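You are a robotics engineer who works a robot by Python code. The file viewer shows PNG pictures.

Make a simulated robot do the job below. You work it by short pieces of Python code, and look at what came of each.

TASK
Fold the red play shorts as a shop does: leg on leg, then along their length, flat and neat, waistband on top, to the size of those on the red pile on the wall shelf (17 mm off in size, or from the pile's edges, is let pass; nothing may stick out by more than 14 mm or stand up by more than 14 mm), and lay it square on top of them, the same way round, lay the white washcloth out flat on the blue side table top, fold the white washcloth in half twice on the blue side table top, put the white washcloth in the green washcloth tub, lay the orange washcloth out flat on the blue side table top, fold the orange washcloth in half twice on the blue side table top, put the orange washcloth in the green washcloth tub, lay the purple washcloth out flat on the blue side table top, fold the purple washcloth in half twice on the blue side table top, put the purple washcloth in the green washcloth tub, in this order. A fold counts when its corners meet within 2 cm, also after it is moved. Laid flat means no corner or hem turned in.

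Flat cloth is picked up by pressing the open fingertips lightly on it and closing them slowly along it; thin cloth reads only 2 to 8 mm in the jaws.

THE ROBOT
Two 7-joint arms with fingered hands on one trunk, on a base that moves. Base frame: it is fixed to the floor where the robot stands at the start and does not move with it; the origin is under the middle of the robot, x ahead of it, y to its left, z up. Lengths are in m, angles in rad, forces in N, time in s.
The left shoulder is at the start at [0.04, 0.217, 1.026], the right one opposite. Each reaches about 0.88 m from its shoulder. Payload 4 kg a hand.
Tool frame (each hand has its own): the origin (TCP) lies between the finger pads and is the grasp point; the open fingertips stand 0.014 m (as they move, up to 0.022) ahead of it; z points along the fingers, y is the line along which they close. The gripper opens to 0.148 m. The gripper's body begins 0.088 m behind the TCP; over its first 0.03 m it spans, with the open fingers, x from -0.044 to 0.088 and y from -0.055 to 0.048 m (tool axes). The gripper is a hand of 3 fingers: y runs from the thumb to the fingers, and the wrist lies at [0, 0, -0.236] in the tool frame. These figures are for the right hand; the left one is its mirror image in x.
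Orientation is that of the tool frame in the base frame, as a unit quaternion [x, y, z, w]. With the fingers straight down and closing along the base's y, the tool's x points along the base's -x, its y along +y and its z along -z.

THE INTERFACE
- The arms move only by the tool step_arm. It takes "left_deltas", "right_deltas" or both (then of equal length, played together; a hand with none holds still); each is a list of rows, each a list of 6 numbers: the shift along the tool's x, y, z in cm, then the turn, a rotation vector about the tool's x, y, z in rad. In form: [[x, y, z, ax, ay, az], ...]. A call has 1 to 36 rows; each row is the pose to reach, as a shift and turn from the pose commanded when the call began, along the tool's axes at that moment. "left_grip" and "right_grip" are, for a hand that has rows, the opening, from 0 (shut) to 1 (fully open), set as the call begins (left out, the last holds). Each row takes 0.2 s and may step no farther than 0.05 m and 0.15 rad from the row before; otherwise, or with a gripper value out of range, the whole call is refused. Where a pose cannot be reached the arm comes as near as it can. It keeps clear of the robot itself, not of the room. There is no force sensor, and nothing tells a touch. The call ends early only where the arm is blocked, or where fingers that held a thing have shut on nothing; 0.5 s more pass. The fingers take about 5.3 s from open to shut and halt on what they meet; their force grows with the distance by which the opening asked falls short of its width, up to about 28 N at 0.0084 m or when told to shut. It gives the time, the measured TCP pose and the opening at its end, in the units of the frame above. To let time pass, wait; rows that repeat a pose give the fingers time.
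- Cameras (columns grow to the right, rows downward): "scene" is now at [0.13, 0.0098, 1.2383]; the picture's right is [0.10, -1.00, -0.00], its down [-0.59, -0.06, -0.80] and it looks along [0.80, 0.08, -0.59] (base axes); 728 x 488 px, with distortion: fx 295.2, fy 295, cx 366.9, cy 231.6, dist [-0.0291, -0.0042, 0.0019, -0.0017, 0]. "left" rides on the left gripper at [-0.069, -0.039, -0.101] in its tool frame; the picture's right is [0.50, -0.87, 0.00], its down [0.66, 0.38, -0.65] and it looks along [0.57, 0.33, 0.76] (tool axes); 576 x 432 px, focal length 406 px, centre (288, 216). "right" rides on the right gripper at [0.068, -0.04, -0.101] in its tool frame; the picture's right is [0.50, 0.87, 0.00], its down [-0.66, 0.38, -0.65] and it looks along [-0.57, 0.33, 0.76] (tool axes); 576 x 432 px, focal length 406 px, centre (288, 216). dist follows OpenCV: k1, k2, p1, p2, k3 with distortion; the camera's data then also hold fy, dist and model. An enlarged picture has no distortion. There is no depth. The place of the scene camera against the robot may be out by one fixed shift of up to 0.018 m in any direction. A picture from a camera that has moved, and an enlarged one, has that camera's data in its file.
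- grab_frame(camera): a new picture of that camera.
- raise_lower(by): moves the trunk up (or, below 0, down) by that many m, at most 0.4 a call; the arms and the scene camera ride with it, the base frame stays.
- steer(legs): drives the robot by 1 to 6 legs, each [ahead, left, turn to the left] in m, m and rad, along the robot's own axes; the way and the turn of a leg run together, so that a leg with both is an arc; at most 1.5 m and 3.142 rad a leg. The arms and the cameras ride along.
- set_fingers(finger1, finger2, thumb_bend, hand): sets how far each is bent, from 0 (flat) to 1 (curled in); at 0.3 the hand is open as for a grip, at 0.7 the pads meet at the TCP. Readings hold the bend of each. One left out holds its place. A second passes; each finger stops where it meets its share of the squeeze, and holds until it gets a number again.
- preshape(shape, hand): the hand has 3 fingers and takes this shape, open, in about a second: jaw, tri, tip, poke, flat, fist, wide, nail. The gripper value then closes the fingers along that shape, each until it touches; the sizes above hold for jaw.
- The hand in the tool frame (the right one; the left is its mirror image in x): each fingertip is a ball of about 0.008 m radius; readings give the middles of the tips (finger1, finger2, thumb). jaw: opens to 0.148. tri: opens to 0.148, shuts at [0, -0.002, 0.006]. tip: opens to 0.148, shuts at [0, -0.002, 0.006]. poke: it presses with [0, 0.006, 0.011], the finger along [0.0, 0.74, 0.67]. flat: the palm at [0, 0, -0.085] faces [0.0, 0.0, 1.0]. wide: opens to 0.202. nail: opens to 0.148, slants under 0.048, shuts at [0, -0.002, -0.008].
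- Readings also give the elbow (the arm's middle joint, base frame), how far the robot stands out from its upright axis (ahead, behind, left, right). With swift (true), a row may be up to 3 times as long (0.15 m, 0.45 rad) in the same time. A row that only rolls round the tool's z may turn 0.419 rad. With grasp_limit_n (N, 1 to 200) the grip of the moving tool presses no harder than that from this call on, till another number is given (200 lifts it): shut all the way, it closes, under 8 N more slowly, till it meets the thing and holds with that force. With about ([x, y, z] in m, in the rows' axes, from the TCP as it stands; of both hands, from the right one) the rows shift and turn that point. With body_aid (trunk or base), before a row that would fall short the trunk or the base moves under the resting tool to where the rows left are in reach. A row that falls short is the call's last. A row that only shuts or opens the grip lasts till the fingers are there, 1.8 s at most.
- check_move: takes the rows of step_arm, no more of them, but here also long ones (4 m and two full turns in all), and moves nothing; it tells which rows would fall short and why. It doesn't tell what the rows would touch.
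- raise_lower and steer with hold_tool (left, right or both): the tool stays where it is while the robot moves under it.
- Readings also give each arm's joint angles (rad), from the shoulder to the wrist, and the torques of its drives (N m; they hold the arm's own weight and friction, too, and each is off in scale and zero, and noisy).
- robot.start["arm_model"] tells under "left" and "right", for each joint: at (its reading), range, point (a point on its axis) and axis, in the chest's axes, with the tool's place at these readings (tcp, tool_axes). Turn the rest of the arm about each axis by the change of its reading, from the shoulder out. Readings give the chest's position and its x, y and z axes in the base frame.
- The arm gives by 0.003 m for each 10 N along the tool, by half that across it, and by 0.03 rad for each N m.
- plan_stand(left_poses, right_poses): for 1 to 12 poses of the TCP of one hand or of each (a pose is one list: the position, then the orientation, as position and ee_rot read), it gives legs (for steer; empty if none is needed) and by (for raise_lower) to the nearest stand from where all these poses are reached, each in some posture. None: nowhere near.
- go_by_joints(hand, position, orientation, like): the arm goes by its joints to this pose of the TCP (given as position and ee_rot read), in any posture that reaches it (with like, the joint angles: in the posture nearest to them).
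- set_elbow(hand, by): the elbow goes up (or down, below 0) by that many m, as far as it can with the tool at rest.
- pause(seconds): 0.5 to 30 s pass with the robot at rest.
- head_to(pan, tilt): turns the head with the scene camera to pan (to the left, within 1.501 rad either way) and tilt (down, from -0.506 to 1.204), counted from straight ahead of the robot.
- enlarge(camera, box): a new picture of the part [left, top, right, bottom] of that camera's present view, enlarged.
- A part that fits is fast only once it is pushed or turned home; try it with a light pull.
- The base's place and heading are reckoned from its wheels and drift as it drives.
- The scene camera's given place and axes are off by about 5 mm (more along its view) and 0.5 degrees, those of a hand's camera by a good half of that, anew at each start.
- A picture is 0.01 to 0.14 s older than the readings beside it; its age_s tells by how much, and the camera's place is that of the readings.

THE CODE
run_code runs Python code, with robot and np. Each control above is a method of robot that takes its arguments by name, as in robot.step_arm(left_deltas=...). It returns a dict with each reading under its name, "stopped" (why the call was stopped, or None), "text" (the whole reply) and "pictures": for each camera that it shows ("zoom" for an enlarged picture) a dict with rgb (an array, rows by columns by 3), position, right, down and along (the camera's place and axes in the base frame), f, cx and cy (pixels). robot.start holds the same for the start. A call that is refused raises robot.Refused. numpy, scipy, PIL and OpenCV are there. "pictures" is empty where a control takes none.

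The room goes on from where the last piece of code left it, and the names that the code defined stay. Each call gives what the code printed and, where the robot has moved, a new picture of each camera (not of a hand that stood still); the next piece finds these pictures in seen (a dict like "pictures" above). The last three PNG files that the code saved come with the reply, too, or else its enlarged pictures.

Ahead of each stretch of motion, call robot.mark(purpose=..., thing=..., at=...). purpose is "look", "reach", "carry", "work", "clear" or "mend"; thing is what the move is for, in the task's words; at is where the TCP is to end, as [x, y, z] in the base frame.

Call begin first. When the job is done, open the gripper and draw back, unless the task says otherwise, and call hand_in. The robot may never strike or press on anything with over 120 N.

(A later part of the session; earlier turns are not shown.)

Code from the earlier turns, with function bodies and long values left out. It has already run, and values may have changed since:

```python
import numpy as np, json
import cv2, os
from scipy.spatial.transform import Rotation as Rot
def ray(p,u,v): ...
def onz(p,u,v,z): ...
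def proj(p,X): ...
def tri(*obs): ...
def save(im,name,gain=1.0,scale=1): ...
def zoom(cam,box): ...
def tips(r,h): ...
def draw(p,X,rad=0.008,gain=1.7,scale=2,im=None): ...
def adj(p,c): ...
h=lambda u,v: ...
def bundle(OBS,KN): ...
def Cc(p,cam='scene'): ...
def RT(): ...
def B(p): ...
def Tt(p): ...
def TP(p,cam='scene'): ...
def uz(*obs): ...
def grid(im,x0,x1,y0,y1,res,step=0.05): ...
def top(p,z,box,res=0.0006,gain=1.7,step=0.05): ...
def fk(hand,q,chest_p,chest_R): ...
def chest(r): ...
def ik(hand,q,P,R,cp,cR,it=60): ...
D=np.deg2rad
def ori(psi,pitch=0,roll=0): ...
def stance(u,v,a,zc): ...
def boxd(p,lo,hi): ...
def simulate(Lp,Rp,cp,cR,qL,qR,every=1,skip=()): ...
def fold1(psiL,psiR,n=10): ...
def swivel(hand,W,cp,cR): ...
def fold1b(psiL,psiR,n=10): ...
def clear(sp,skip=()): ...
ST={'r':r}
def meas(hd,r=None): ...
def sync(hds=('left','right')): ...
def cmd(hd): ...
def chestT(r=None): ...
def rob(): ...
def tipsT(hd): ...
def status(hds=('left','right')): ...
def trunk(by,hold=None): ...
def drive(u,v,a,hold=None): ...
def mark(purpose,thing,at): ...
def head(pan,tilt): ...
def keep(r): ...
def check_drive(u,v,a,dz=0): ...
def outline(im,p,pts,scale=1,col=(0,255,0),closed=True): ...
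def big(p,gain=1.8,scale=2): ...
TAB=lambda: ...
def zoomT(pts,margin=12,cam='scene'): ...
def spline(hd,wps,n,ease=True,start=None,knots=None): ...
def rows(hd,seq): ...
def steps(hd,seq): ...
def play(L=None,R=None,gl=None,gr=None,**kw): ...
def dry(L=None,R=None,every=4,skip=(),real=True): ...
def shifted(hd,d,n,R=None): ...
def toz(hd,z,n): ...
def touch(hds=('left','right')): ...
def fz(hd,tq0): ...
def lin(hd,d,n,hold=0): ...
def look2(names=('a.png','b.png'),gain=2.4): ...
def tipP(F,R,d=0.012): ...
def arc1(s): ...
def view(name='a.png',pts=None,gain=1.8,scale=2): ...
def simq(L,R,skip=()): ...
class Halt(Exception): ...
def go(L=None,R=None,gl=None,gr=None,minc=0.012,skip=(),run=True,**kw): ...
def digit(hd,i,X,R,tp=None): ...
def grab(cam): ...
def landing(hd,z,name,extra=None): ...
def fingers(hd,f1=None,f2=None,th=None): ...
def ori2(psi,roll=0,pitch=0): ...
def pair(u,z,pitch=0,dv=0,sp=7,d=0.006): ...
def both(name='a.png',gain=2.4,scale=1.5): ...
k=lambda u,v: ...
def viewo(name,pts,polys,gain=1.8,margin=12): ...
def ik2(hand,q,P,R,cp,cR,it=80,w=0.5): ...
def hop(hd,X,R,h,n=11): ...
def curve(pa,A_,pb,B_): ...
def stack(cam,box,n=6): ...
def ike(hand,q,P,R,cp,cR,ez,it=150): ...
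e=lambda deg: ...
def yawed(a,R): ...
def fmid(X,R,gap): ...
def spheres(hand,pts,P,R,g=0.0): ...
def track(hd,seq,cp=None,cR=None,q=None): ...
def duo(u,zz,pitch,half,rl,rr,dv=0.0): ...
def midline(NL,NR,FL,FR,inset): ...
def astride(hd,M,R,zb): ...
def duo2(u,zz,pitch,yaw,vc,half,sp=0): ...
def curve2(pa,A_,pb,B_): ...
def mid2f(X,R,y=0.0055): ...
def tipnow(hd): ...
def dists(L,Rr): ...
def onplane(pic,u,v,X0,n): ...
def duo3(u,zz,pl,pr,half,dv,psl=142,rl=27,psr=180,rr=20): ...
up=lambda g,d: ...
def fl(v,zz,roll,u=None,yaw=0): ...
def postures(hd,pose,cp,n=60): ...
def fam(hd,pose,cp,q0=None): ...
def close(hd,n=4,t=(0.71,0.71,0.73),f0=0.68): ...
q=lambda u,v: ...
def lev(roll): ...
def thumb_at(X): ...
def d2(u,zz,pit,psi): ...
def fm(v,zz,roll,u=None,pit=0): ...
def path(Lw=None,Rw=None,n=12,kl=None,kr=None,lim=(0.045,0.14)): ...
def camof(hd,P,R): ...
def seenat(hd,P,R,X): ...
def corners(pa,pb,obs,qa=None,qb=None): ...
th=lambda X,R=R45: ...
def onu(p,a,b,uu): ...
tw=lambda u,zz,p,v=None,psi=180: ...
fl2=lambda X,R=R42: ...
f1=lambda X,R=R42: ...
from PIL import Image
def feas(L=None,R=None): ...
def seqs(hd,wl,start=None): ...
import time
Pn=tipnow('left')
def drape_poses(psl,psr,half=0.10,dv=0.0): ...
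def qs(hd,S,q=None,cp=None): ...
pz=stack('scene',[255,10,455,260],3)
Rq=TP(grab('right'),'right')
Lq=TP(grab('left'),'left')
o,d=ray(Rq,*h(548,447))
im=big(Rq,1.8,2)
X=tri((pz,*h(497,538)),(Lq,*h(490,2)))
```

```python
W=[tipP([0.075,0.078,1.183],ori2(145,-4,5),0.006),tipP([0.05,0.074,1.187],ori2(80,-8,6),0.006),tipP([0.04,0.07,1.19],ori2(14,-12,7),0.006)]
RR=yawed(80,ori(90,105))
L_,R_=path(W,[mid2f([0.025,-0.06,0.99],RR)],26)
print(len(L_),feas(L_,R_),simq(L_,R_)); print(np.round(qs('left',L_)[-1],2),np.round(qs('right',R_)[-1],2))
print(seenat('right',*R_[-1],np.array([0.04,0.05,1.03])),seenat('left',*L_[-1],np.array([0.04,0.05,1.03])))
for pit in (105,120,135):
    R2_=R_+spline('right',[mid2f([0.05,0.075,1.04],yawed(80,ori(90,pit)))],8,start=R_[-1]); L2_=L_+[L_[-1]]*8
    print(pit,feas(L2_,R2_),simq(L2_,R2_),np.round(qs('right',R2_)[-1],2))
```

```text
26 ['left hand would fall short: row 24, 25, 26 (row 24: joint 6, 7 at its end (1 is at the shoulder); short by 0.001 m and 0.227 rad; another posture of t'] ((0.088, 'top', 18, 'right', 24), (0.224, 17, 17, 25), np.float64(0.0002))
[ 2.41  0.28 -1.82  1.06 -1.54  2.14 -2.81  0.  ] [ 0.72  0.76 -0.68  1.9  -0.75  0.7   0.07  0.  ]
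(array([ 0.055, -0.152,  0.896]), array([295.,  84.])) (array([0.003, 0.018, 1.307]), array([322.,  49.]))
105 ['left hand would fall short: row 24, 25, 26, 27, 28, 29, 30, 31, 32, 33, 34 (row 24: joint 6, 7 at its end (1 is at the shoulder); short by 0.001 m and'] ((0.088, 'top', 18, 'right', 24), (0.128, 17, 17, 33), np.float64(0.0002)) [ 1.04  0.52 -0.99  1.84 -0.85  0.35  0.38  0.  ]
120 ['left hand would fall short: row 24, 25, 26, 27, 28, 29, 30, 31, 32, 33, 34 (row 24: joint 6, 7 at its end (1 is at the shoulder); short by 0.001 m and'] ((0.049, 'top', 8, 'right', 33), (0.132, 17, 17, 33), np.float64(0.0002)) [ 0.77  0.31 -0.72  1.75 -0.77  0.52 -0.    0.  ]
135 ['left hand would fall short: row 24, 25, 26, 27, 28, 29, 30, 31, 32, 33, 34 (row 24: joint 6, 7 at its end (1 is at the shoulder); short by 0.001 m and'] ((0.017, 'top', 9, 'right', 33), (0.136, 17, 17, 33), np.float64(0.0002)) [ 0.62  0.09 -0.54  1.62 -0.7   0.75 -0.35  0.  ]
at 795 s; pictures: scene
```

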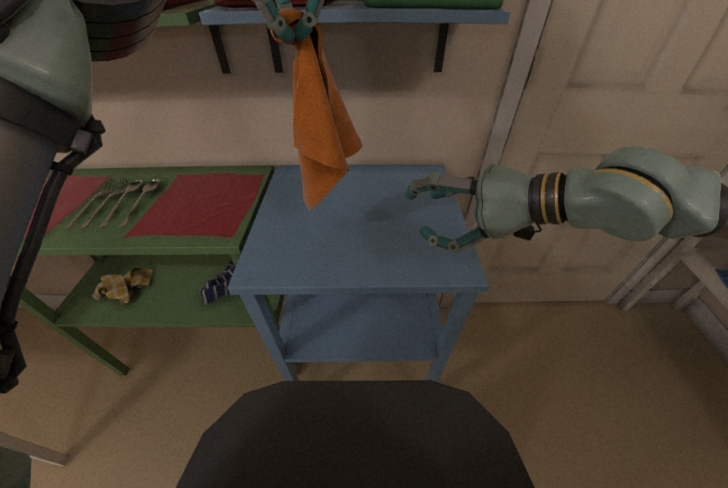

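```python
for uu,vv,zz,rl,pit in ((0.04,0.07,1.19,-12,7),(0.0,0.07,1.19,-12,10),(0.04,0.07,1.19,-20,15),(0.04,0.03,1.17,-20,10),(0.0,0.03,1.17,-15,10),(0.04,0.07,1.15,-12,7),(0.04,0.07,1.19,-25,5)):
    res=[]
    for ps in (30,15,0):
        W=[tipP([(uu+0.1)/2-0.01,(vv+0.08)/2,(zz+1.18)/2],ori2(160,rl*0.6,pit*0.7),0.006),tipP([uu,vv,zz],ori2(90,rl,pit),0.006),tipP([uu,vv,zz],ori2(ps,rl,pit),0.006)]
        L_,_=path(W,None,26); f=feas(L_); res.append(f if f=='ok' else f[0][26:110])
    print(uu,vv,zz,rl,pit,res)
```

```text
0.04 0.07 1.19 -12 7 ['ok', ': row 24, 25, 26 (row 24: joint 6, 7 at its end (1 is at the shoulder); short by 0.0', ': row 24, 25 (row 24: joint 6, 7 at its end (1 is at the shoulder); short by 0.001 m']
0.0 0.07 1.19 -12 10 ['ok', ': row 24, 25, 26 (row 24: joint 3, 7 at its end (1 is at the shoulder); short by 0.0', ': row 24, 25, 26, 27, 28 (row 24: joint 3, 7 at its end (1 is at the shoulder); shor']
0.04 0.07 1.19 -20 15 ['ok', ': row 25, 26, 27 (row 25: joint 6, 7 at its end (1 is at the shoulder); short by 0.0', ': row 25, 26, 27 (row 25: joint 6, 7 at its end (1 is at the shoulder); short by 0.0']
0.04 0.03 1.17 -20 10 ['ok', ': row 25, 26, 27 (row 25: joint 3, 7 at its end (1 is at the shoulder); short by 0.0', ': row 25, 26, 27, 28, 29 (row 25: joint 3, 7 at its end (1 is at the shoulder); shor']
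0.0 0.03 1.17 -15 10 ['ok', ': row 25, 26, 27 (row 25: joint 3, 7 at its end (1 is at the shoulder); short by 0.0', ': row 24, 25, 26, 27, 28 (row 24: joint 3, 7 at its end (1 is at the shoulder); shor']
0.04 0.07 1.15 -12 7 ['ok', ': row 24, 25, 26 (row 24: joint 6, 7 at its end (1 is at the shoulder); short by 0.0', ': row 24, 25, 26 (row 24: joint 6, 7 at its end (1 is at the shoulder); short by 0.0']
0.04 0.07 1.19 -25 5 ['ok', ': row 25, 26, 27 (row 25: joint 3, 7 at its end (1 is at the shoulder); short by 0.0', ': row 25, 26, 27, 28 (row 25: joint 3, 7 at its end (1 is at the shoulder); short by']
at 795 s; pictures: scene
```

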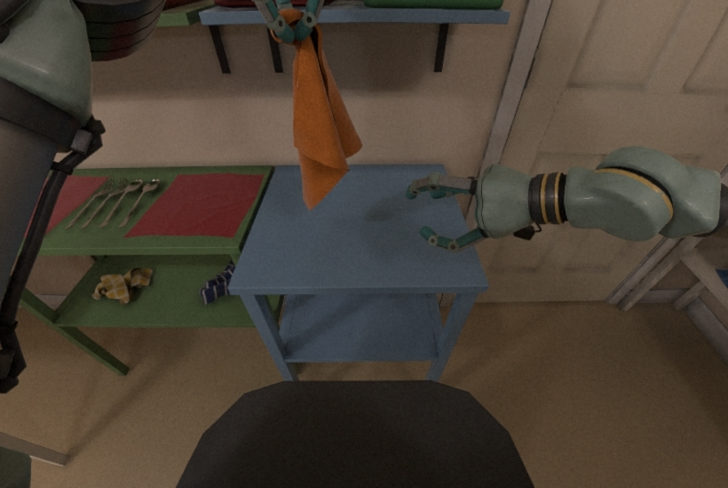

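```python
mark('reach','orange washcloth',[0.045,0.07,1.04])
uu,vv,zz,rl,pit=0.04,0.07,1.19,-13,8
W=[tipP([0.065,0.075,1.185],ori2(150,rl*0.6,pit*0.8),0.006),tipP([0.045,0.071,1.189],ori2(90,rl,pit),0.006),tipP([uu,vv,zz],ori2(30,rl,pit),0.006)]
RR=yawed(88,ori(90,100))
L_,R_=path(W,[mid2f([0.03,-0.07,0.99],RR)],24)
go(L_,R_)
status()
time.sleep(2.4)
```

```text
plan: rows 25 room (0.096, 'top', 18, 'right', 24) arms (0.228, 17, 17, 24) ik 0.0002
left tcp [0.0404 0.0714 1.1957] err mm [ 1.2  0.1 -0.1] rot 0.004 gap 0.0035 bend [0.69, 0.67, 0.7] 
   q [2.407, 0.314, -1.772, 1.119, -1.553, 2.112, -2.473] elb [-0.175  0.3    1.3  ] (0.169, 'shelf', 17)
right tcp [ 0.0371 -0.0758  0.9883] err mm [ 1.8  0.3 -0.7] rot 0.002 gap 0.0605 bend [0.54, 0.54, 0.54] 
   q [0.913, 0.812, -0.857, 1.754, -0.66, 0.929, -0.054] elb [-0.196 -0.467  0.891] (0.096, 'top', 18)
arms 0.229 t 801.0 chest z 1.0384 robot [-0.4572  0.001  -0.007 ] stopped None
at 801 s; pictures: scene, right, left
```

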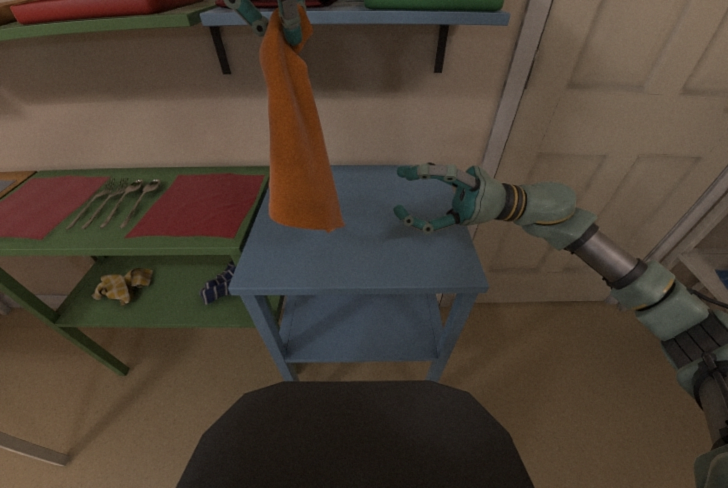

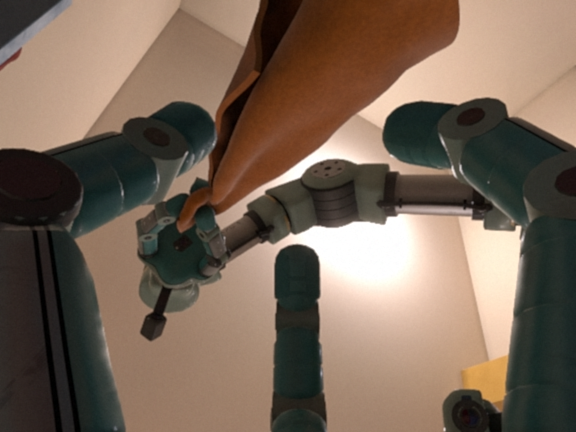

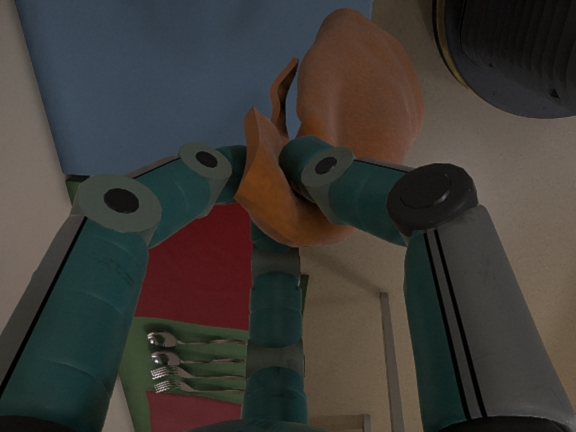

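```python
for i in range(3):
    p0=grab('scene'); time.sleep(2)
pz=stack('scene',[240,10,440,250],1); Image.fromarray(big(pz,1.7,2)).save('a.png')
Rq=TP(grab('right'),'right'); Image.fromarray(big(Rq,2.4,2)).save('b.png')
Lq=TP(grab('left'),'left'); Image.fromarray(big(Lq,2.2,2)).save('c.png')
```

```text
at 801 s; pictures: a.png, b.png, c.png
```

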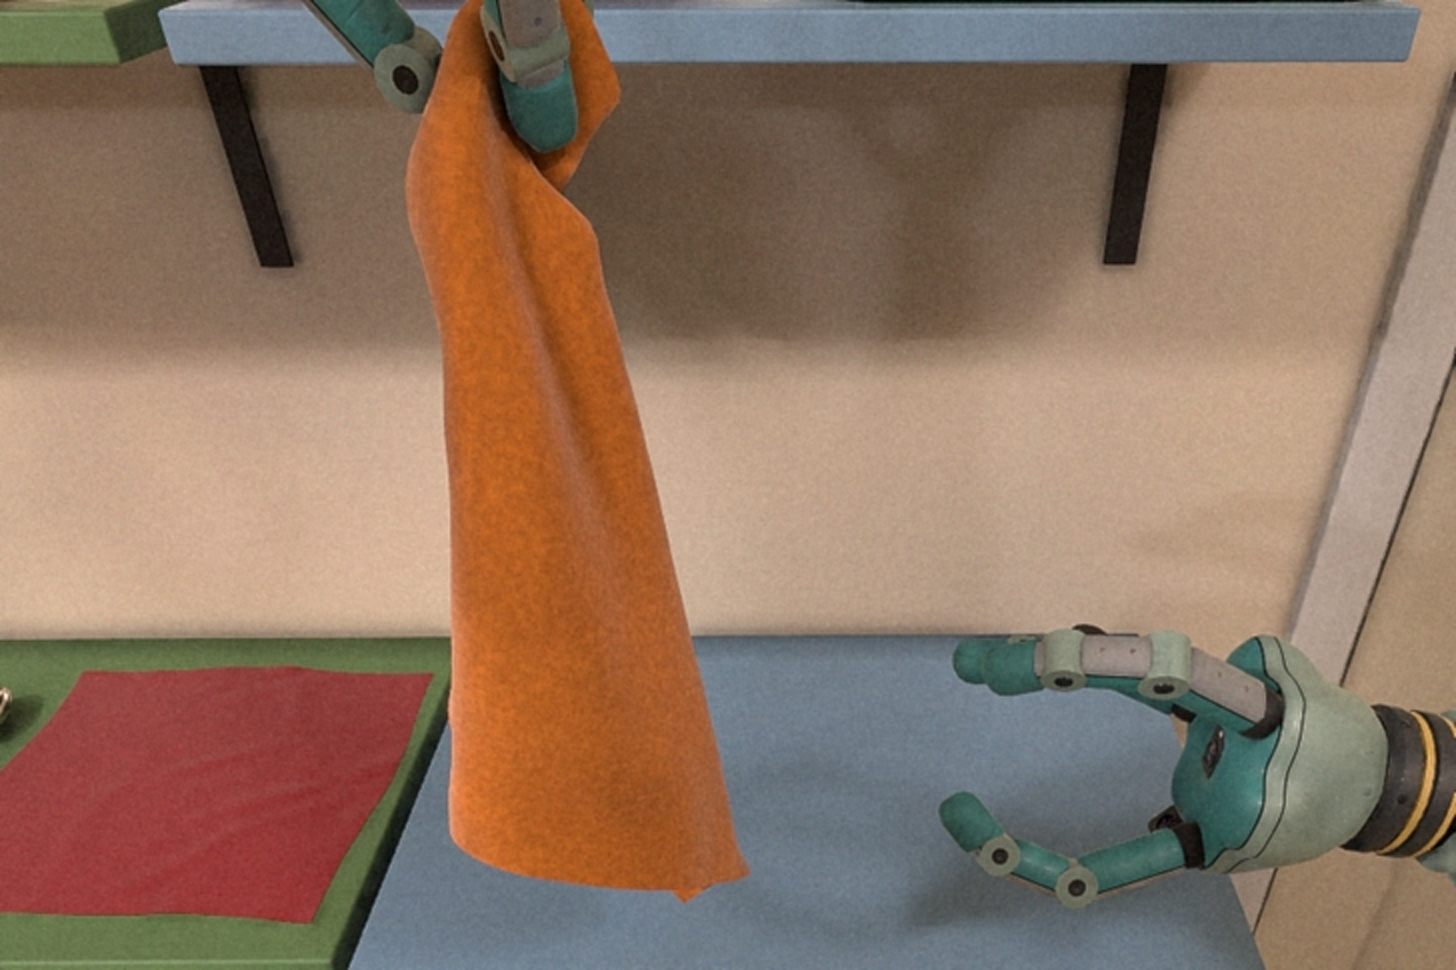

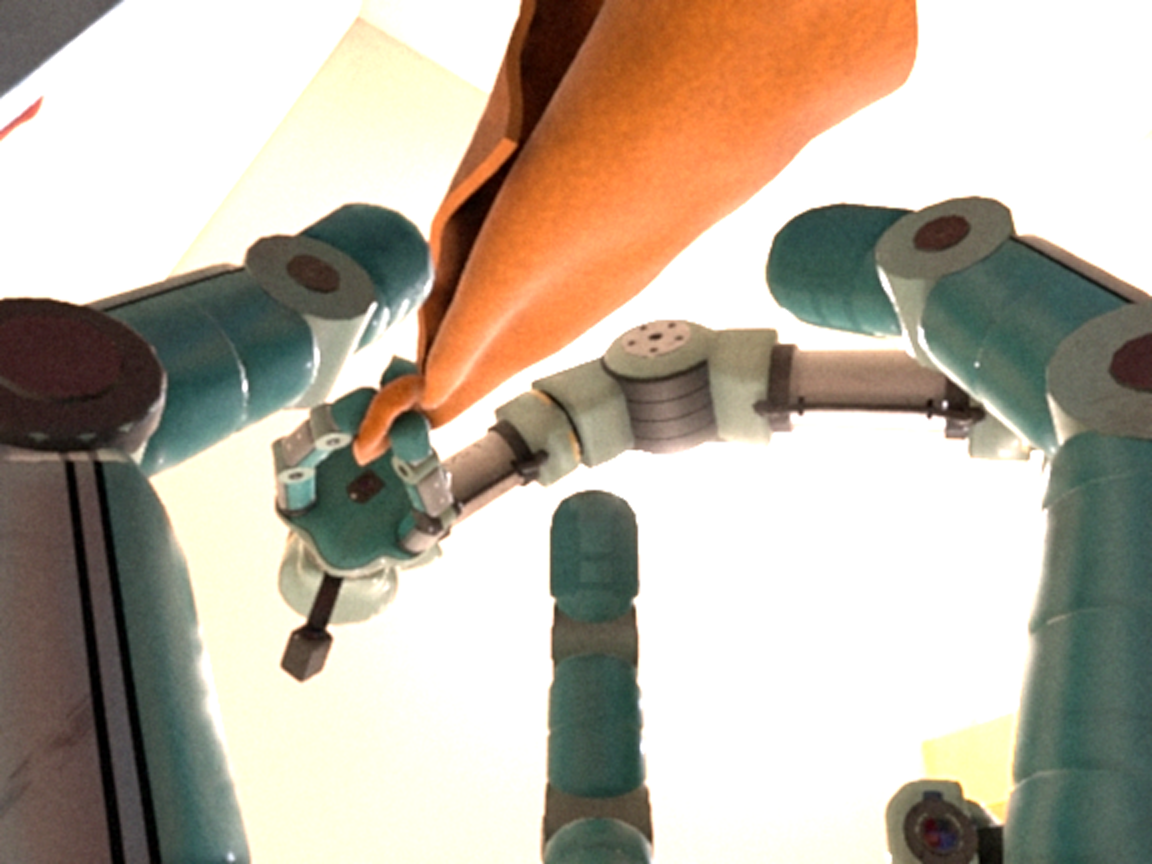

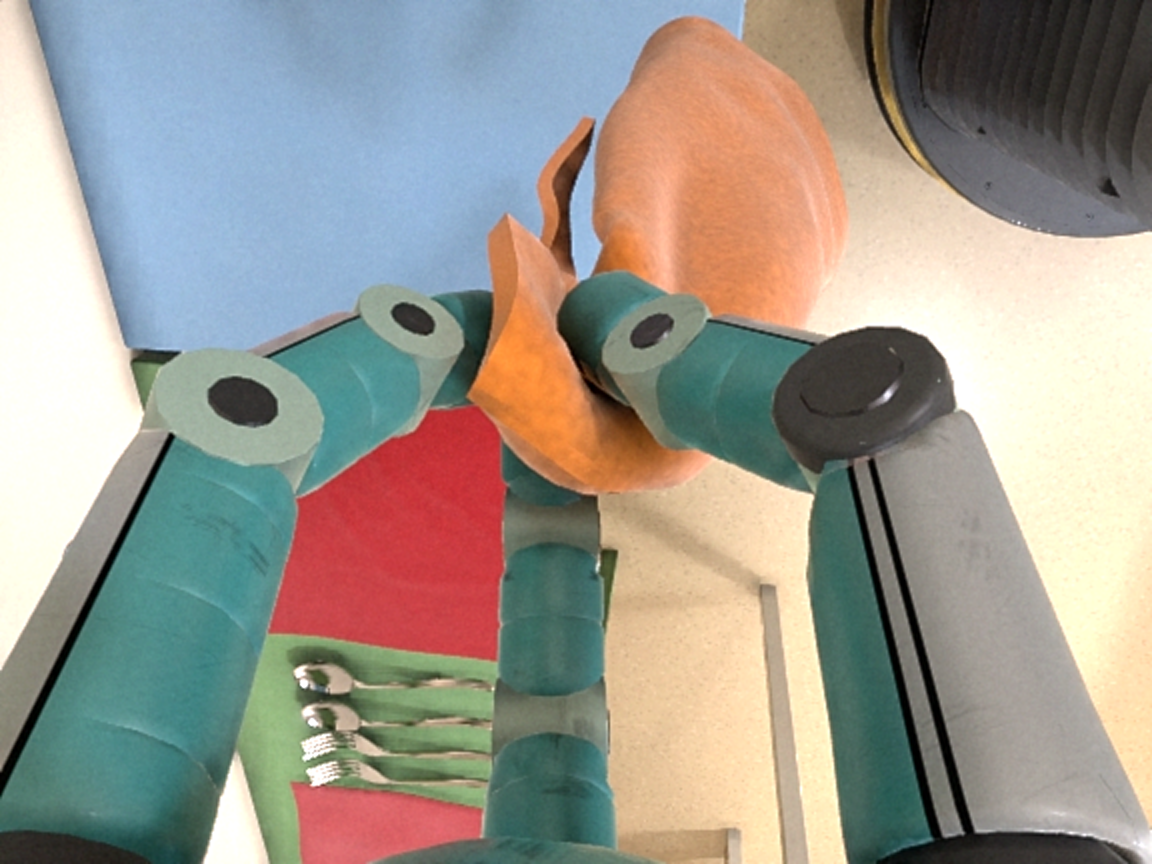

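```python
Pn=tipnow('left')
X=tri((Rq,*h(513,143)),(Lq,*h(589,119))); print('corner',X,np.linalg.norm(X[0]-Pn))
print('side hem'); c=curve2(Rq,[h(480,176),h(450,205),h(436,235),h(428,300)],Lq,[h(589,119),h(565,160),h(547,190),h(552,230),h(568,275)])
o,d=ray(Rq,*h(515,143))
print('bottom hem rays')
for px in ((517,110),(513,65),(522,30),(530,0)):
    o,d=ray(Rq,*h(*px))
    print(px,[np.round(o+d*(zz_-o[2])/d[2],3).tolist() for zz_ in (1.03,1.025,1.02,1.015)])
print('body silhouette from right cam')
for px in ((500,195),(520,150),(560,85),(600,10)):
    o,d=ray(Rq,*h(*px))
    print(px,[np.round(o+d*(vv_-o[1])/d[1],3).tolist() for vv_ in (0.05,0.06,0.07)])
print('body silhouette from left cam')
for px in ((594,200),(597,130),(630,80),(650,40),(690,17)):
    print(px,[np.round(onz(Lq,*h(*px),z_),3).tolist() for z_ in (1.08,1.04,1.0,0.96,0.92)])
print('body right edge from scene')
for px in ((640,420),(690,650),(720,780),(748,872),(688,900)):
    print(px,[np.round(onu(pz,*h(*px),u_),3).tolist() for u_ in (0.0,0.02,0.04)])
```

```text
corner (array([0.0546, 0.0514, 1.0325]), [0.0013, 0.0013]) 0.15924834226856505
side hem
[239.8  87.8] (array([0.0568, 0.0544, 1.0498]), [0.0, 0.0])
[224.8 102.2] (array([0.0603, 0.0619, 1.0702]), [0.0, 0.0])
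[217.8 117.2] (array([0.0597, 0.0622, 1.0843]), [0.0, 0.0])
[213.8 149.8] (array([0.0524, 0.0519, 1.1037]), [0.0, 0.0])
bottom hem rays
(517, 110) [[0.056, 0.065, 1.03], [0.056, 0.056, 1.025], [0.057, 0.047, 1.02], [0.058, 0.037, 1.015]]
(513, 65) [[0.061, 0.088, 1.03], [0.062, 0.078, 1.025], [0.063, 0.068, 1.02], [0.063, 0.058, 1.015]]
(522, 30) [[0.063, 0.113, 1.03], [0.063, 0.102, 1.025], [0.064, 0.091, 1.02], [0.064, 0.08, 1.015]]
(530, 0) [[0.064, 0.138, 1.03], [0.064, 0.125, 1.025], [0.065, 0.113, 1.02], [0.065, 0.101, 1.015]]
body silhouette from right cam
(500, 195) [[0.049, 0.05, 1.049], [0.048, 0.06, 1.056], [0.047, 0.07, 1.063]]
(520, 150) [[0.051, 0.05, 1.032], [0.05, 0.06, 1.038], [0.048, 0.07, 1.044]]
(560, 85) [[0.05, 0.05, 1.009], [0.049, 0.06, 1.014], [0.048, 0.07, 1.019]]
(600, 10) [[0.051, 0.05, 0.986], [0.05, 0.06, 0.99], [0.048, 0.07, 0.994]]
body silhouette from left cam
(594, 200) [[0.048, 0.067, 1.08], [0.053, 0.076, 1.04], [0.058, 0.084, 1.0], [0.062, 0.093, 0.96], [0.067, 0.101, 0.92]]
(597, 130) [[0.048, 0.049, 1.08], [0.052, 0.054, 1.04], [0.057, 0.059, 1.0], [0.061, 0.064, 0.96], [0.066, 0.069, 0.92]]
(630, 80) [[0.039, 0.036, 1.08], [0.042, 0.039, 1.04], [0.045, 0.042, 1.0], [0.048, 0.045, 0.96], [0.052, 0.048, 0.92]]
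(650, 40) [[0.034, 0.026, 1.08], [0.037, 0.028, 1.04], [0.039, 0.029, 1.0], [0.041, 0.03, 0.96], [0.043, 0.032, 0.92]]
(690, 17) [[0.025, 0.021, 1.08], [0.025, 0.021, 1.04], [0.026, 0.022, 1.0], [0.026, 0.022, 0.96], [0.027, 0.023, 0.92]]
body right edge from scene
(640, 420) [[0.0, 0.043, 1.118], [0.02, 0.046, 1.11], [0.04, 0.049, 1.103]]
(690, 650) [[0.0, 0.035, 1.042], [0.02, 0.037, 1.029], [0.04, 0.04, 1.017]]
(720, 780) [[0.0, 0.028, 0.987], [0.02, 0.031, 0.971], [0.04, 0.033, 0.956]]
(748, 872) [[0.0, 0.021, 0.941], [0.02, 0.023, 0.923], [0.04, 0.024, 0.904]]
(688, 900) [[0.0, 0.046, 0.926], [0.02, 0.049, 0.907], [0.04, 0.052, 0.887]]
at 801 s; pictures: none, as the robot has not moved
```

```python
RR=yawed(117,ori(90,110))
_,R_=path(None,[mid2f([0.062,0.0,0.985],yawed(108,ori(90,107))),mid2f([0.060,0.05,0.992],RR),mid2f([0.050,0.078,0.998],RR)],9)
print(feas(None,R_),simq(None,R_),np.round(qs('right',R_)[-1],2))
fingers('right',0.685,0.685,0.45)
go(None,R_)
status(['right']); print(tipsT('right'))
for i in range(2): p0=grab('scene'); time.sleep(2)
Rq=TP(grab('right'),'right'); Image.fromarray(big(Rq,2.4,2)).save('b.png')
Lq=TP(grab('left'),'left'); Image.fromarray(big(Lq,2.2,2)).save('c.png')
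```

```text
ok ((0.063, 'top', 6, 'right', 8), (0.171, 17, 17, 8), np.float64(0.0001)) [ 1.14  0.19 -1.01  0.97 -0.78  1.67 -0.45  0.  ]
plan: rows 9 room (0.063, 'top', 6, 'right', 8) arms (0.171, 17, 17, 8) ik 0.0001
right tcp [0.0591 0.0761 0.9951] err mm [ 1.7  0.6 -0.8] rot 0.002 gap 0.046 bend [0.68, 0.68, 0.45] 
   q [1.138, 0.197, -1.004, 0.993, -0.787, 1.66, -0.44] elb [-0.083 -0.264  0.901] (0.064, 'top', 6)
t 805.7 chest z 1.0384 robot [-0.4572  0.001  -0.007 ] stopped None
[[0.0495 0.0815 0.9873]
 [0.0534 0.0753 1.0063]
 [0.1048 0.1049 0.9977]]
at 807 s; pictures: scene, right, b.png, c.png
```

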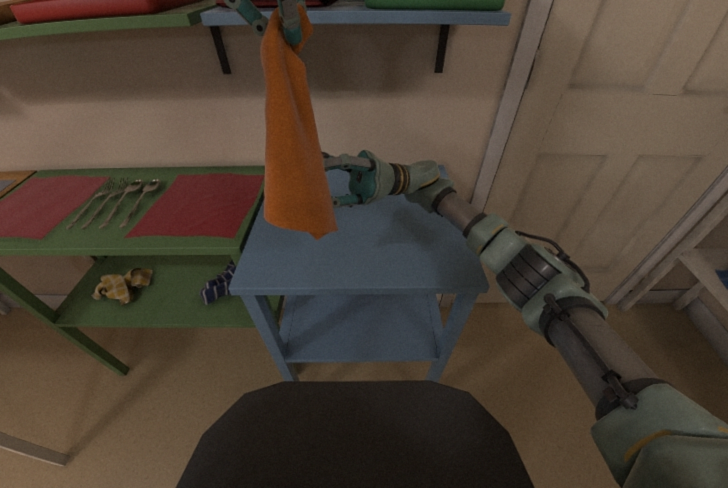

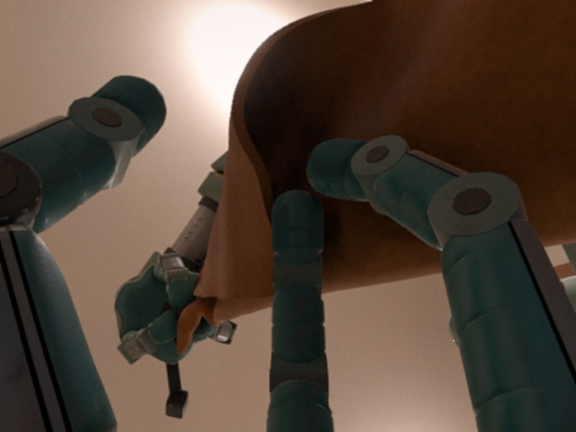

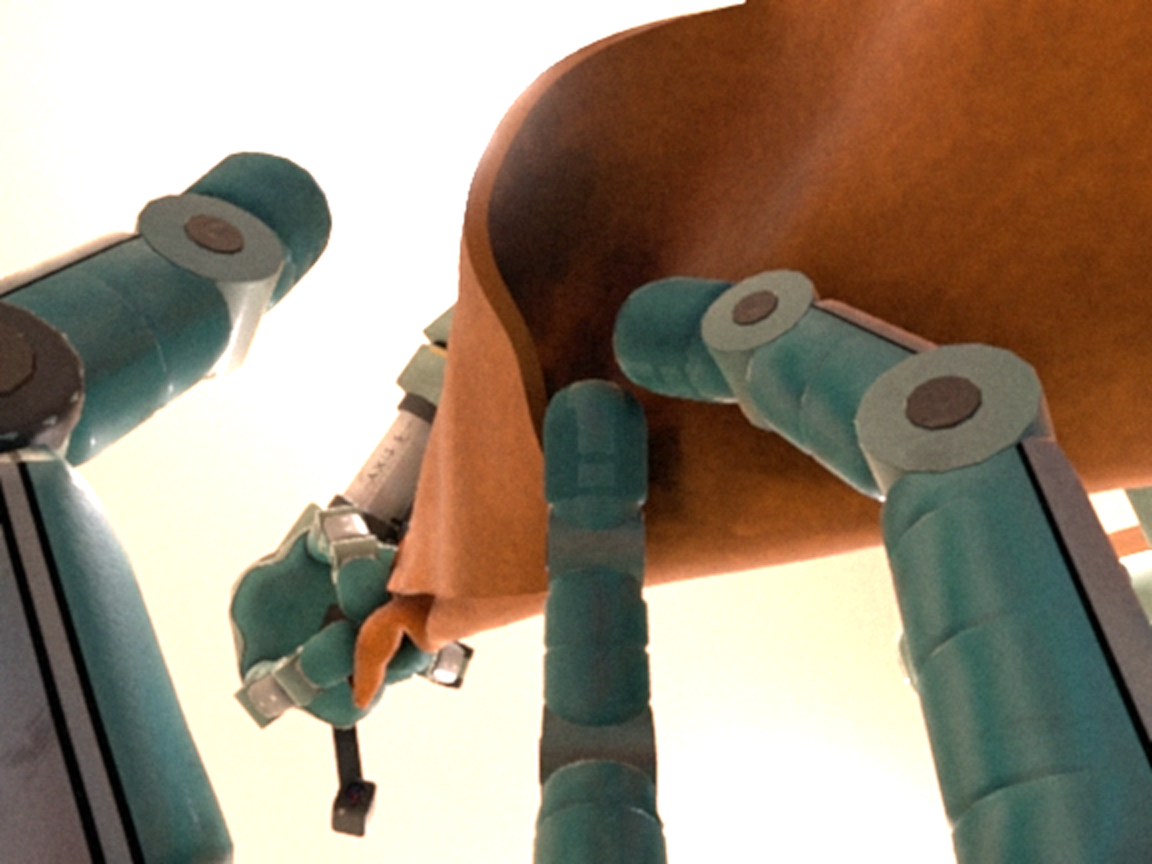

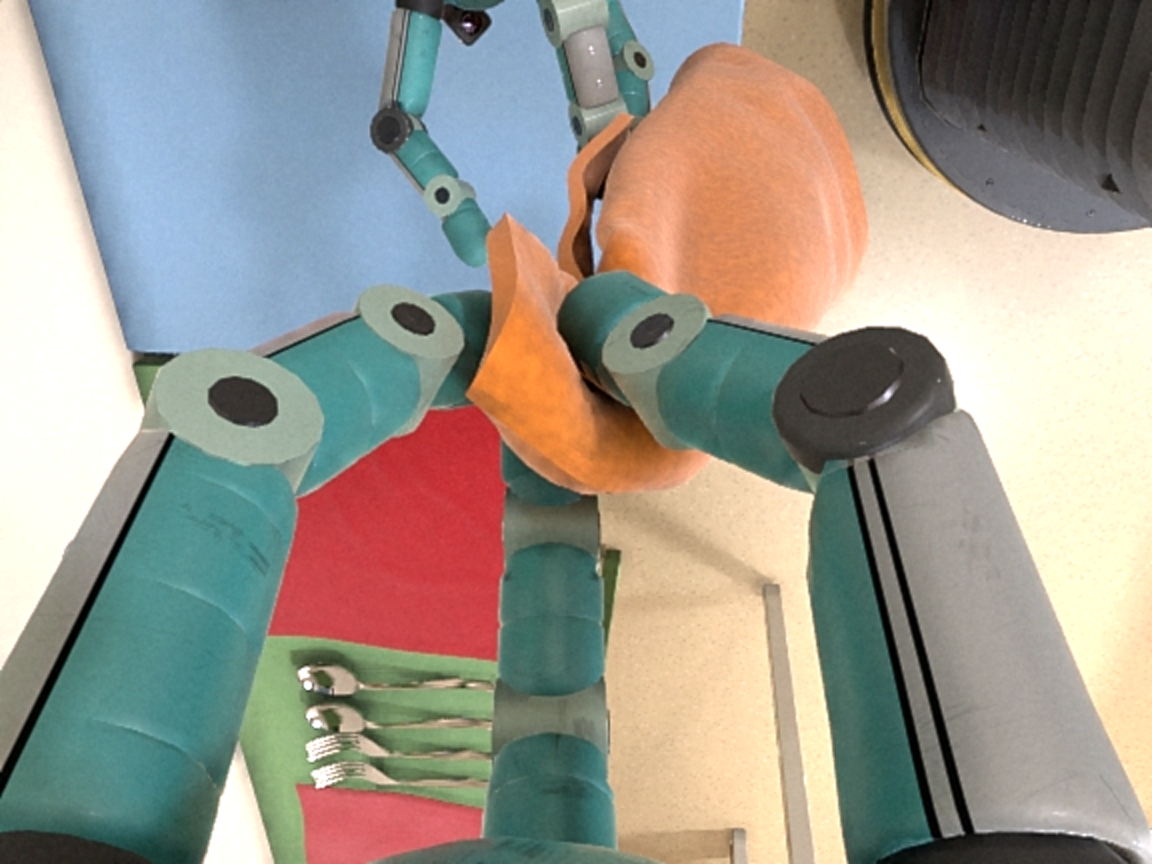

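```python
print('corner (left cam)',[np.round(onz(Lq,*h(627,118),z_),4).tolist() for z_ in (1.032,)])
for px in ((540,420),(528,350),(500,300),(478,240),(482,180),(515,115),(570,62),(650,28)):
    print(px,[np.round(onz(Rq,*h(*px),z_),3).tolist() for z_ in (1.022,1.017,1.012,1.005,0.995)])
# earlier hem, turned with the holder
old=np.array([[0.0954,0.1,1.0234],[0.0884,0.094,1.0223],[0.0849,0.0896,1.0205],[0.0787,0.0811,1.0165],[0.0749,0.0727,1.0126],[0.0653,0.0516,1.0078],[0.0611,0.0311,1.0032],[0.0722,0.0156,0.9934]])
Rz=Rot.from_euler('z',D(-175)).as_matrix(); new=(old-[0.1027,0.0791,1.181])@Rz.T+[0.04,0.07,1.19]; new+=np.array([0.0546,0.0514,1.0325])-new[0]
print(np.round(new,3)); print(np.round(proj(Rq,new)*2))
```

```text
corner (left cam) [[0.0433, 0.0519, 1.032]]
(540, 420) [[0.053, 0.082, 1.022], [0.056, 0.08, 1.017], [0.059, 0.078, 1.012], [0.064, 0.075, 1.005], [0.07, 0.071, 0.995]]
(528, 350) [[0.052, 0.097, 1.022], [0.055, 0.095, 1.017], [0.058, 0.092, 1.012], [0.063, 0.088, 1.005], [0.069, 0.083, 0.995]]
(500, 300) [[0.056, 0.109, 1.022], [0.059, 0.105, 1.017], [0.062, 0.102, 1.012], [0.066, 0.098, 1.005], [0.072, 0.092, 0.995]]
(478, 240) [[0.057, 0.123, 1.022], [0.06, 0.119, 1.017], [0.063, 0.115, 1.012], [0.067, 0.11, 1.005], [0.073, 0.103, 0.995]]
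(482, 180) [[0.053, 0.138, 1.022], [0.056, 0.134, 1.017], [0.059, 0.13, 1.012], [0.063, 0.124, 1.005], [0.069, 0.115, 0.995]]
(515, 115) [[0.04, 0.158, 1.022], [0.043, 0.153, 1.017], [0.047, 0.148, 1.012], [0.052, 0.141, 1.005], [0.059, 0.131, 0.995]]
(570, 62) [[0.019, 0.179, 1.022], [0.023, 0.173, 1.017], [0.028, 0.167, 1.012], [0.034, 0.159, 1.005], [0.043, 0.147, 0.995]]
(650, 28) [[-0.013, 0.199, 1.022], [-0.007, 0.193, 1.017], [-0.002, 0.186, 1.012], [0.006, 0.176, 1.005], [0.018, 0.163, 0.995]]
[[0.055 0.051 1.032]
 [0.061 0.058 1.031]
 [0.064 0.063 1.03 ]
 [0.07  0.072 1.026]
 [0.073 0.08  1.022]
 [0.08  0.102 1.017]
 [0.083 0.123 1.012]
 [0.07  0.138 1.002]]
[[547. 590.]
 [512. 559.]
 [495. 534.]
 [466. 483.]
 [449. 432.]
 [393. 310.]
 [367. 195.]
 [435. 104.]]
at 807 s; pictures: none, as the robot has not moved
```

```python
rollz=lambda R,a:R@Rot.from_euler('z',D(a)).as_matrix()
RR2=rollz(yawed(117,ori(90,112)),-30)
_,R_=path(None,[mid2f([0.056,0.092,0.997],rollz(RR,-18)),mid2f([0.058,0.104,1.000],RR2)],6)
print(feas(None,R_))
go(None,R_)
print(tipsT('right'))
for i in range(2): p0=grab('scene'); time.sleep(2)
Rq=TP(grab('right'),'right'); Image.fromarray(big(Rq,2.4,2)).save('b.png')
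Lq=TP(grab('left'),'left'); Image.fromarray(big(Lq,2.2,2)).save('c.png')
```

```text
ok
plan: rows 6 room (0.058, 'top', 6, 'right', 4) arms (0.168, 17, 17, 5) ik 0.0001
[[0.0625 0.1097 0.9897]
 [0.0572 0.099  1.0062]
 [0.1108 0.117  1.0262]]
at 809 s; pictures: scene, right, b.png, c.png
```

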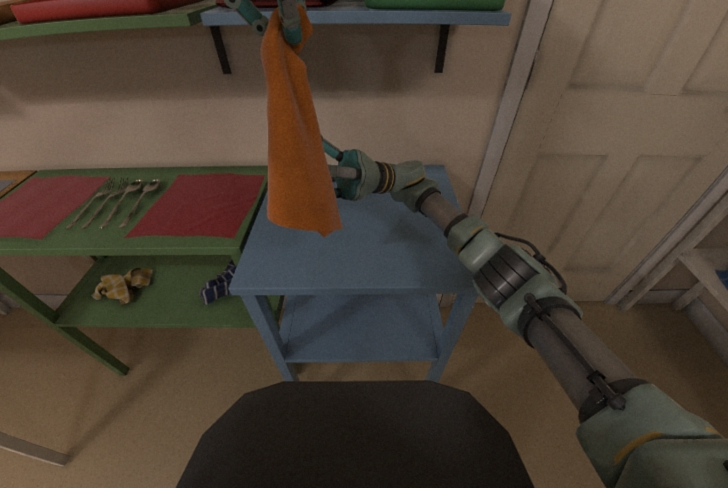

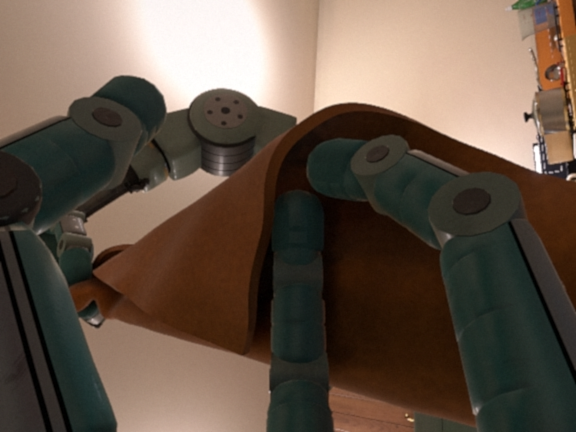

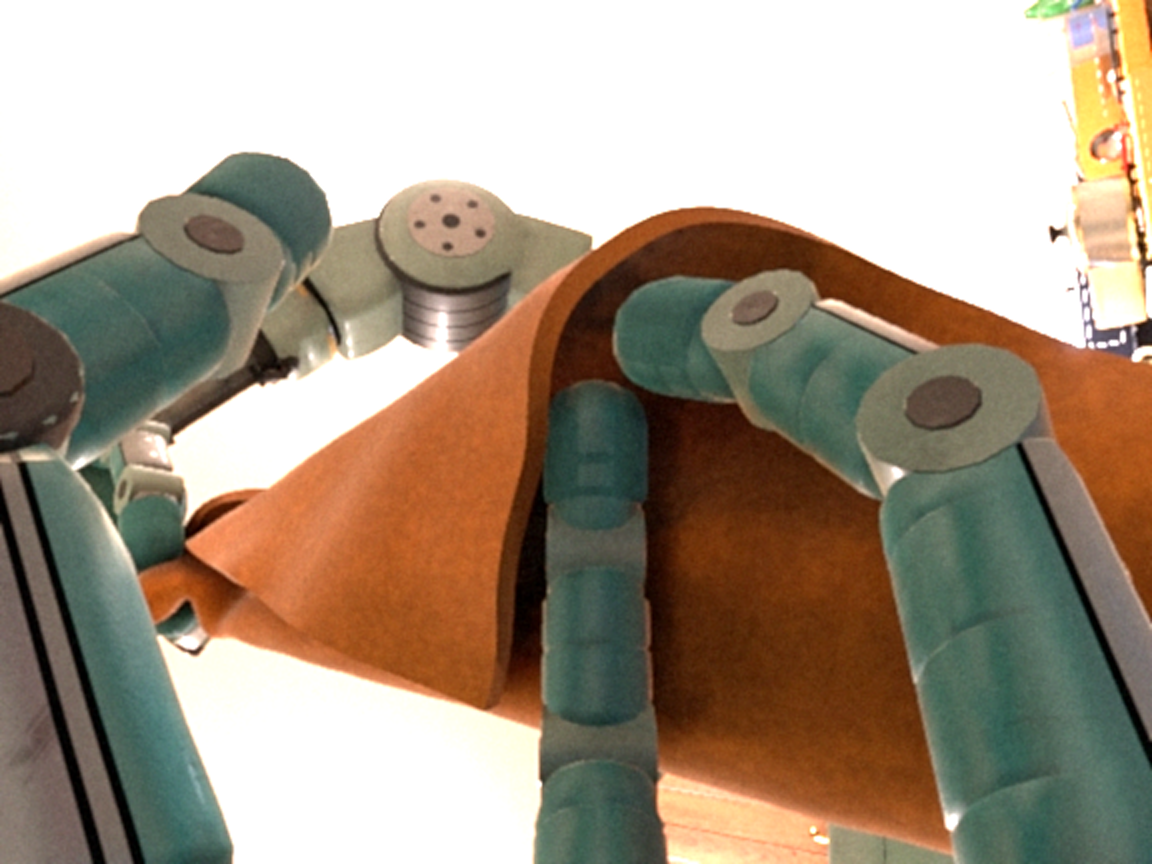

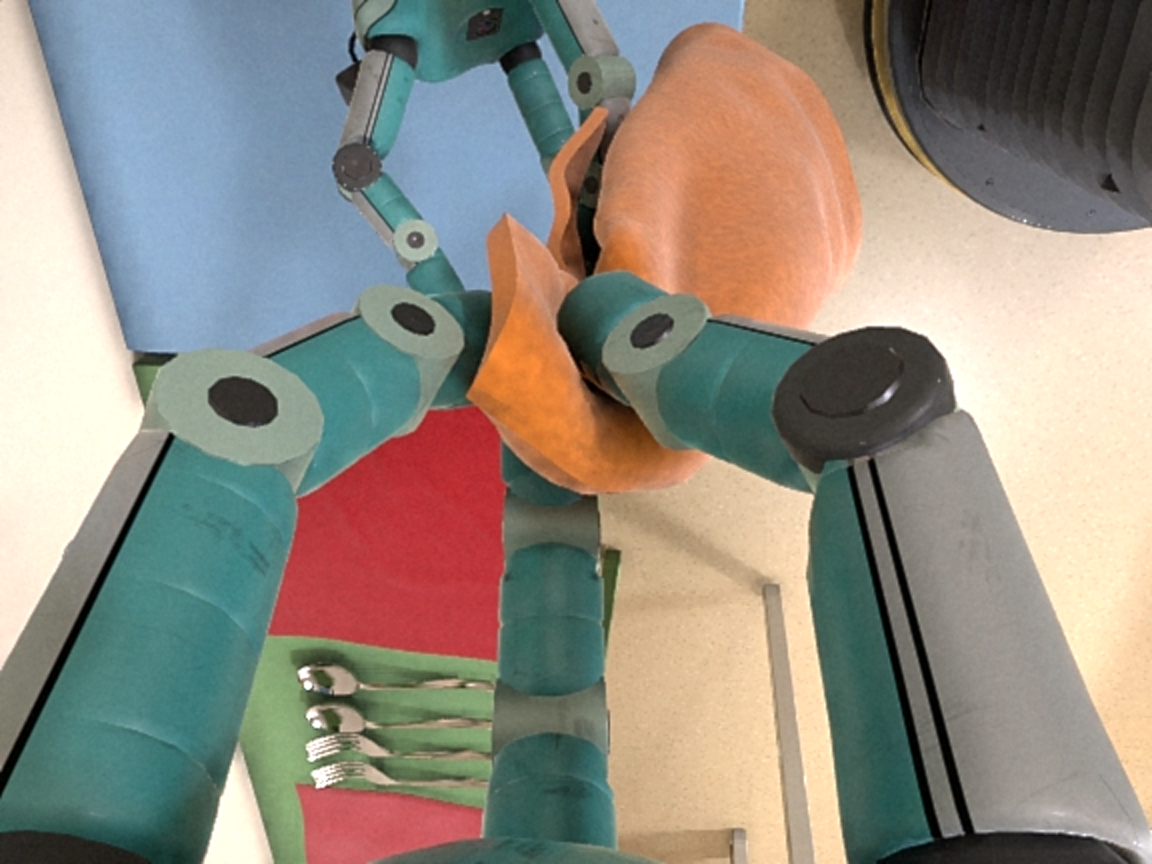

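```python
X=tri((Rq,*h(492,707)),(Lq,*h(602,108))); print('corner',X)
for px in ((503,600),(520,510),(538,420),(548,330),(600,260),(690,215)):
    print(px,[np.round(onz(Rq,*h(*px),z_),3).tolist() for z_ in (1.03,1.026,1.022,1.017,1.012,1.005)])
# finger joints: middle joint and distal joint of the upper finger
print('mid joint',tri((Rq,*h(598,745)),(Lq,*h(603,85))))
print('distal joint',tri((Rq,*h(596,548)),(Lq,*h(600,185))))
```

```text
corner (array([0.0518, 0.0494, 1.0294]), [0.0, 0.0])
(503, 600) [[0.05, 0.068, 1.03], [0.055, 0.068, 1.026], [0.059, 0.068, 1.022], [0.065, 0.067, 1.017], [0.071, 0.067, 1.012], [0.078, 0.066, 1.005]]
(520, 510) [[0.048, 0.086, 1.03], [0.052, 0.085, 1.026], [0.057, 0.084, 1.022], [0.062, 0.083, 1.017], [0.068, 0.081, 1.012], [0.076, 0.08, 1.005]]
(538, 420) [[0.044, 0.105, 1.03], [0.049, 0.103, 1.026], [0.053, 0.102, 1.022], [0.059, 0.1, 1.017], [0.065, 0.097, 1.012], [0.074, 0.094, 1.005]]
(548, 330) [[0.043, 0.125, 1.03], [0.048, 0.123, 1.026], [0.052, 0.12, 1.022], [0.058, 0.117, 1.017], [0.064, 0.114, 1.012], [0.073, 0.11, 1.005]]
(600, 260) [[0.026, 0.149, 1.03], [0.031, 0.146, 1.026], [0.037, 0.142, 1.022], [0.043, 0.138, 1.017], [0.05, 0.134, 1.012], [0.06, 0.128, 1.005]]
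(690, 215) [[-0.016, 0.182, 1.03], [-0.009, 0.177, 1.026], [-0.002, 0.173, 1.022], [0.006, 0.167, 1.017], [0.015, 0.161, 1.012], [0.028, 0.153, 1.005]]
mid joint (array([0.0542, 0.0451, 1.0042]), [0.0007, 0.0007])
distal joint (array([0.0544, 0.0777, 1.0067]), [0.0007, 0.0007])
at 809 s; pictures: none, as the robot has not moved
```

```python
Rk=lambda H,p,r: rollz(yawed(H,ori(90,p)),-r)
U=lambda X,R: digit('right',1,X,R)
W=[U([0.046,0.110,1.008],Rk(127,118,35)),U([0.046,0.110,1.022],Rk(127,118,35)),U([0.054,0.106,1.025],Rk(118,118,33)),U([0.066,0.100,1.027],Rk(106,116,30))]
_,R_=path(None,W,10)
print(feas(None,R_),simq(None,R_))
go(None,R_)
print(tipsT('right'))
for i in range(2): p0=grab('scene'); time.sleep(2)
Rq=TP(grab('right'),'right'); Image.fromarray(big(Rq,2.4,2)).save('b.png')
Lq=TP(grab('left'),'left'); Image.fromarray(big(Lq,2.2,2)).save('c.png')
```

```text
ok ((0.038, 'top', 6, 'right', 9), (0.152, 17, 17, 7), np.float64(0.0002))
plan: rows 10 room (0.038, 'top', 6, 'right', 9) arms (0.152, 17, 17, 7) ik 0.0002
[[0.0743 0.1105 1.0098]
 [0.0673 0.0999 1.0258]
 [0.1238 0.1061 1.0451]]
at 813 s; pictures: scene, right, b.png, c.png
```

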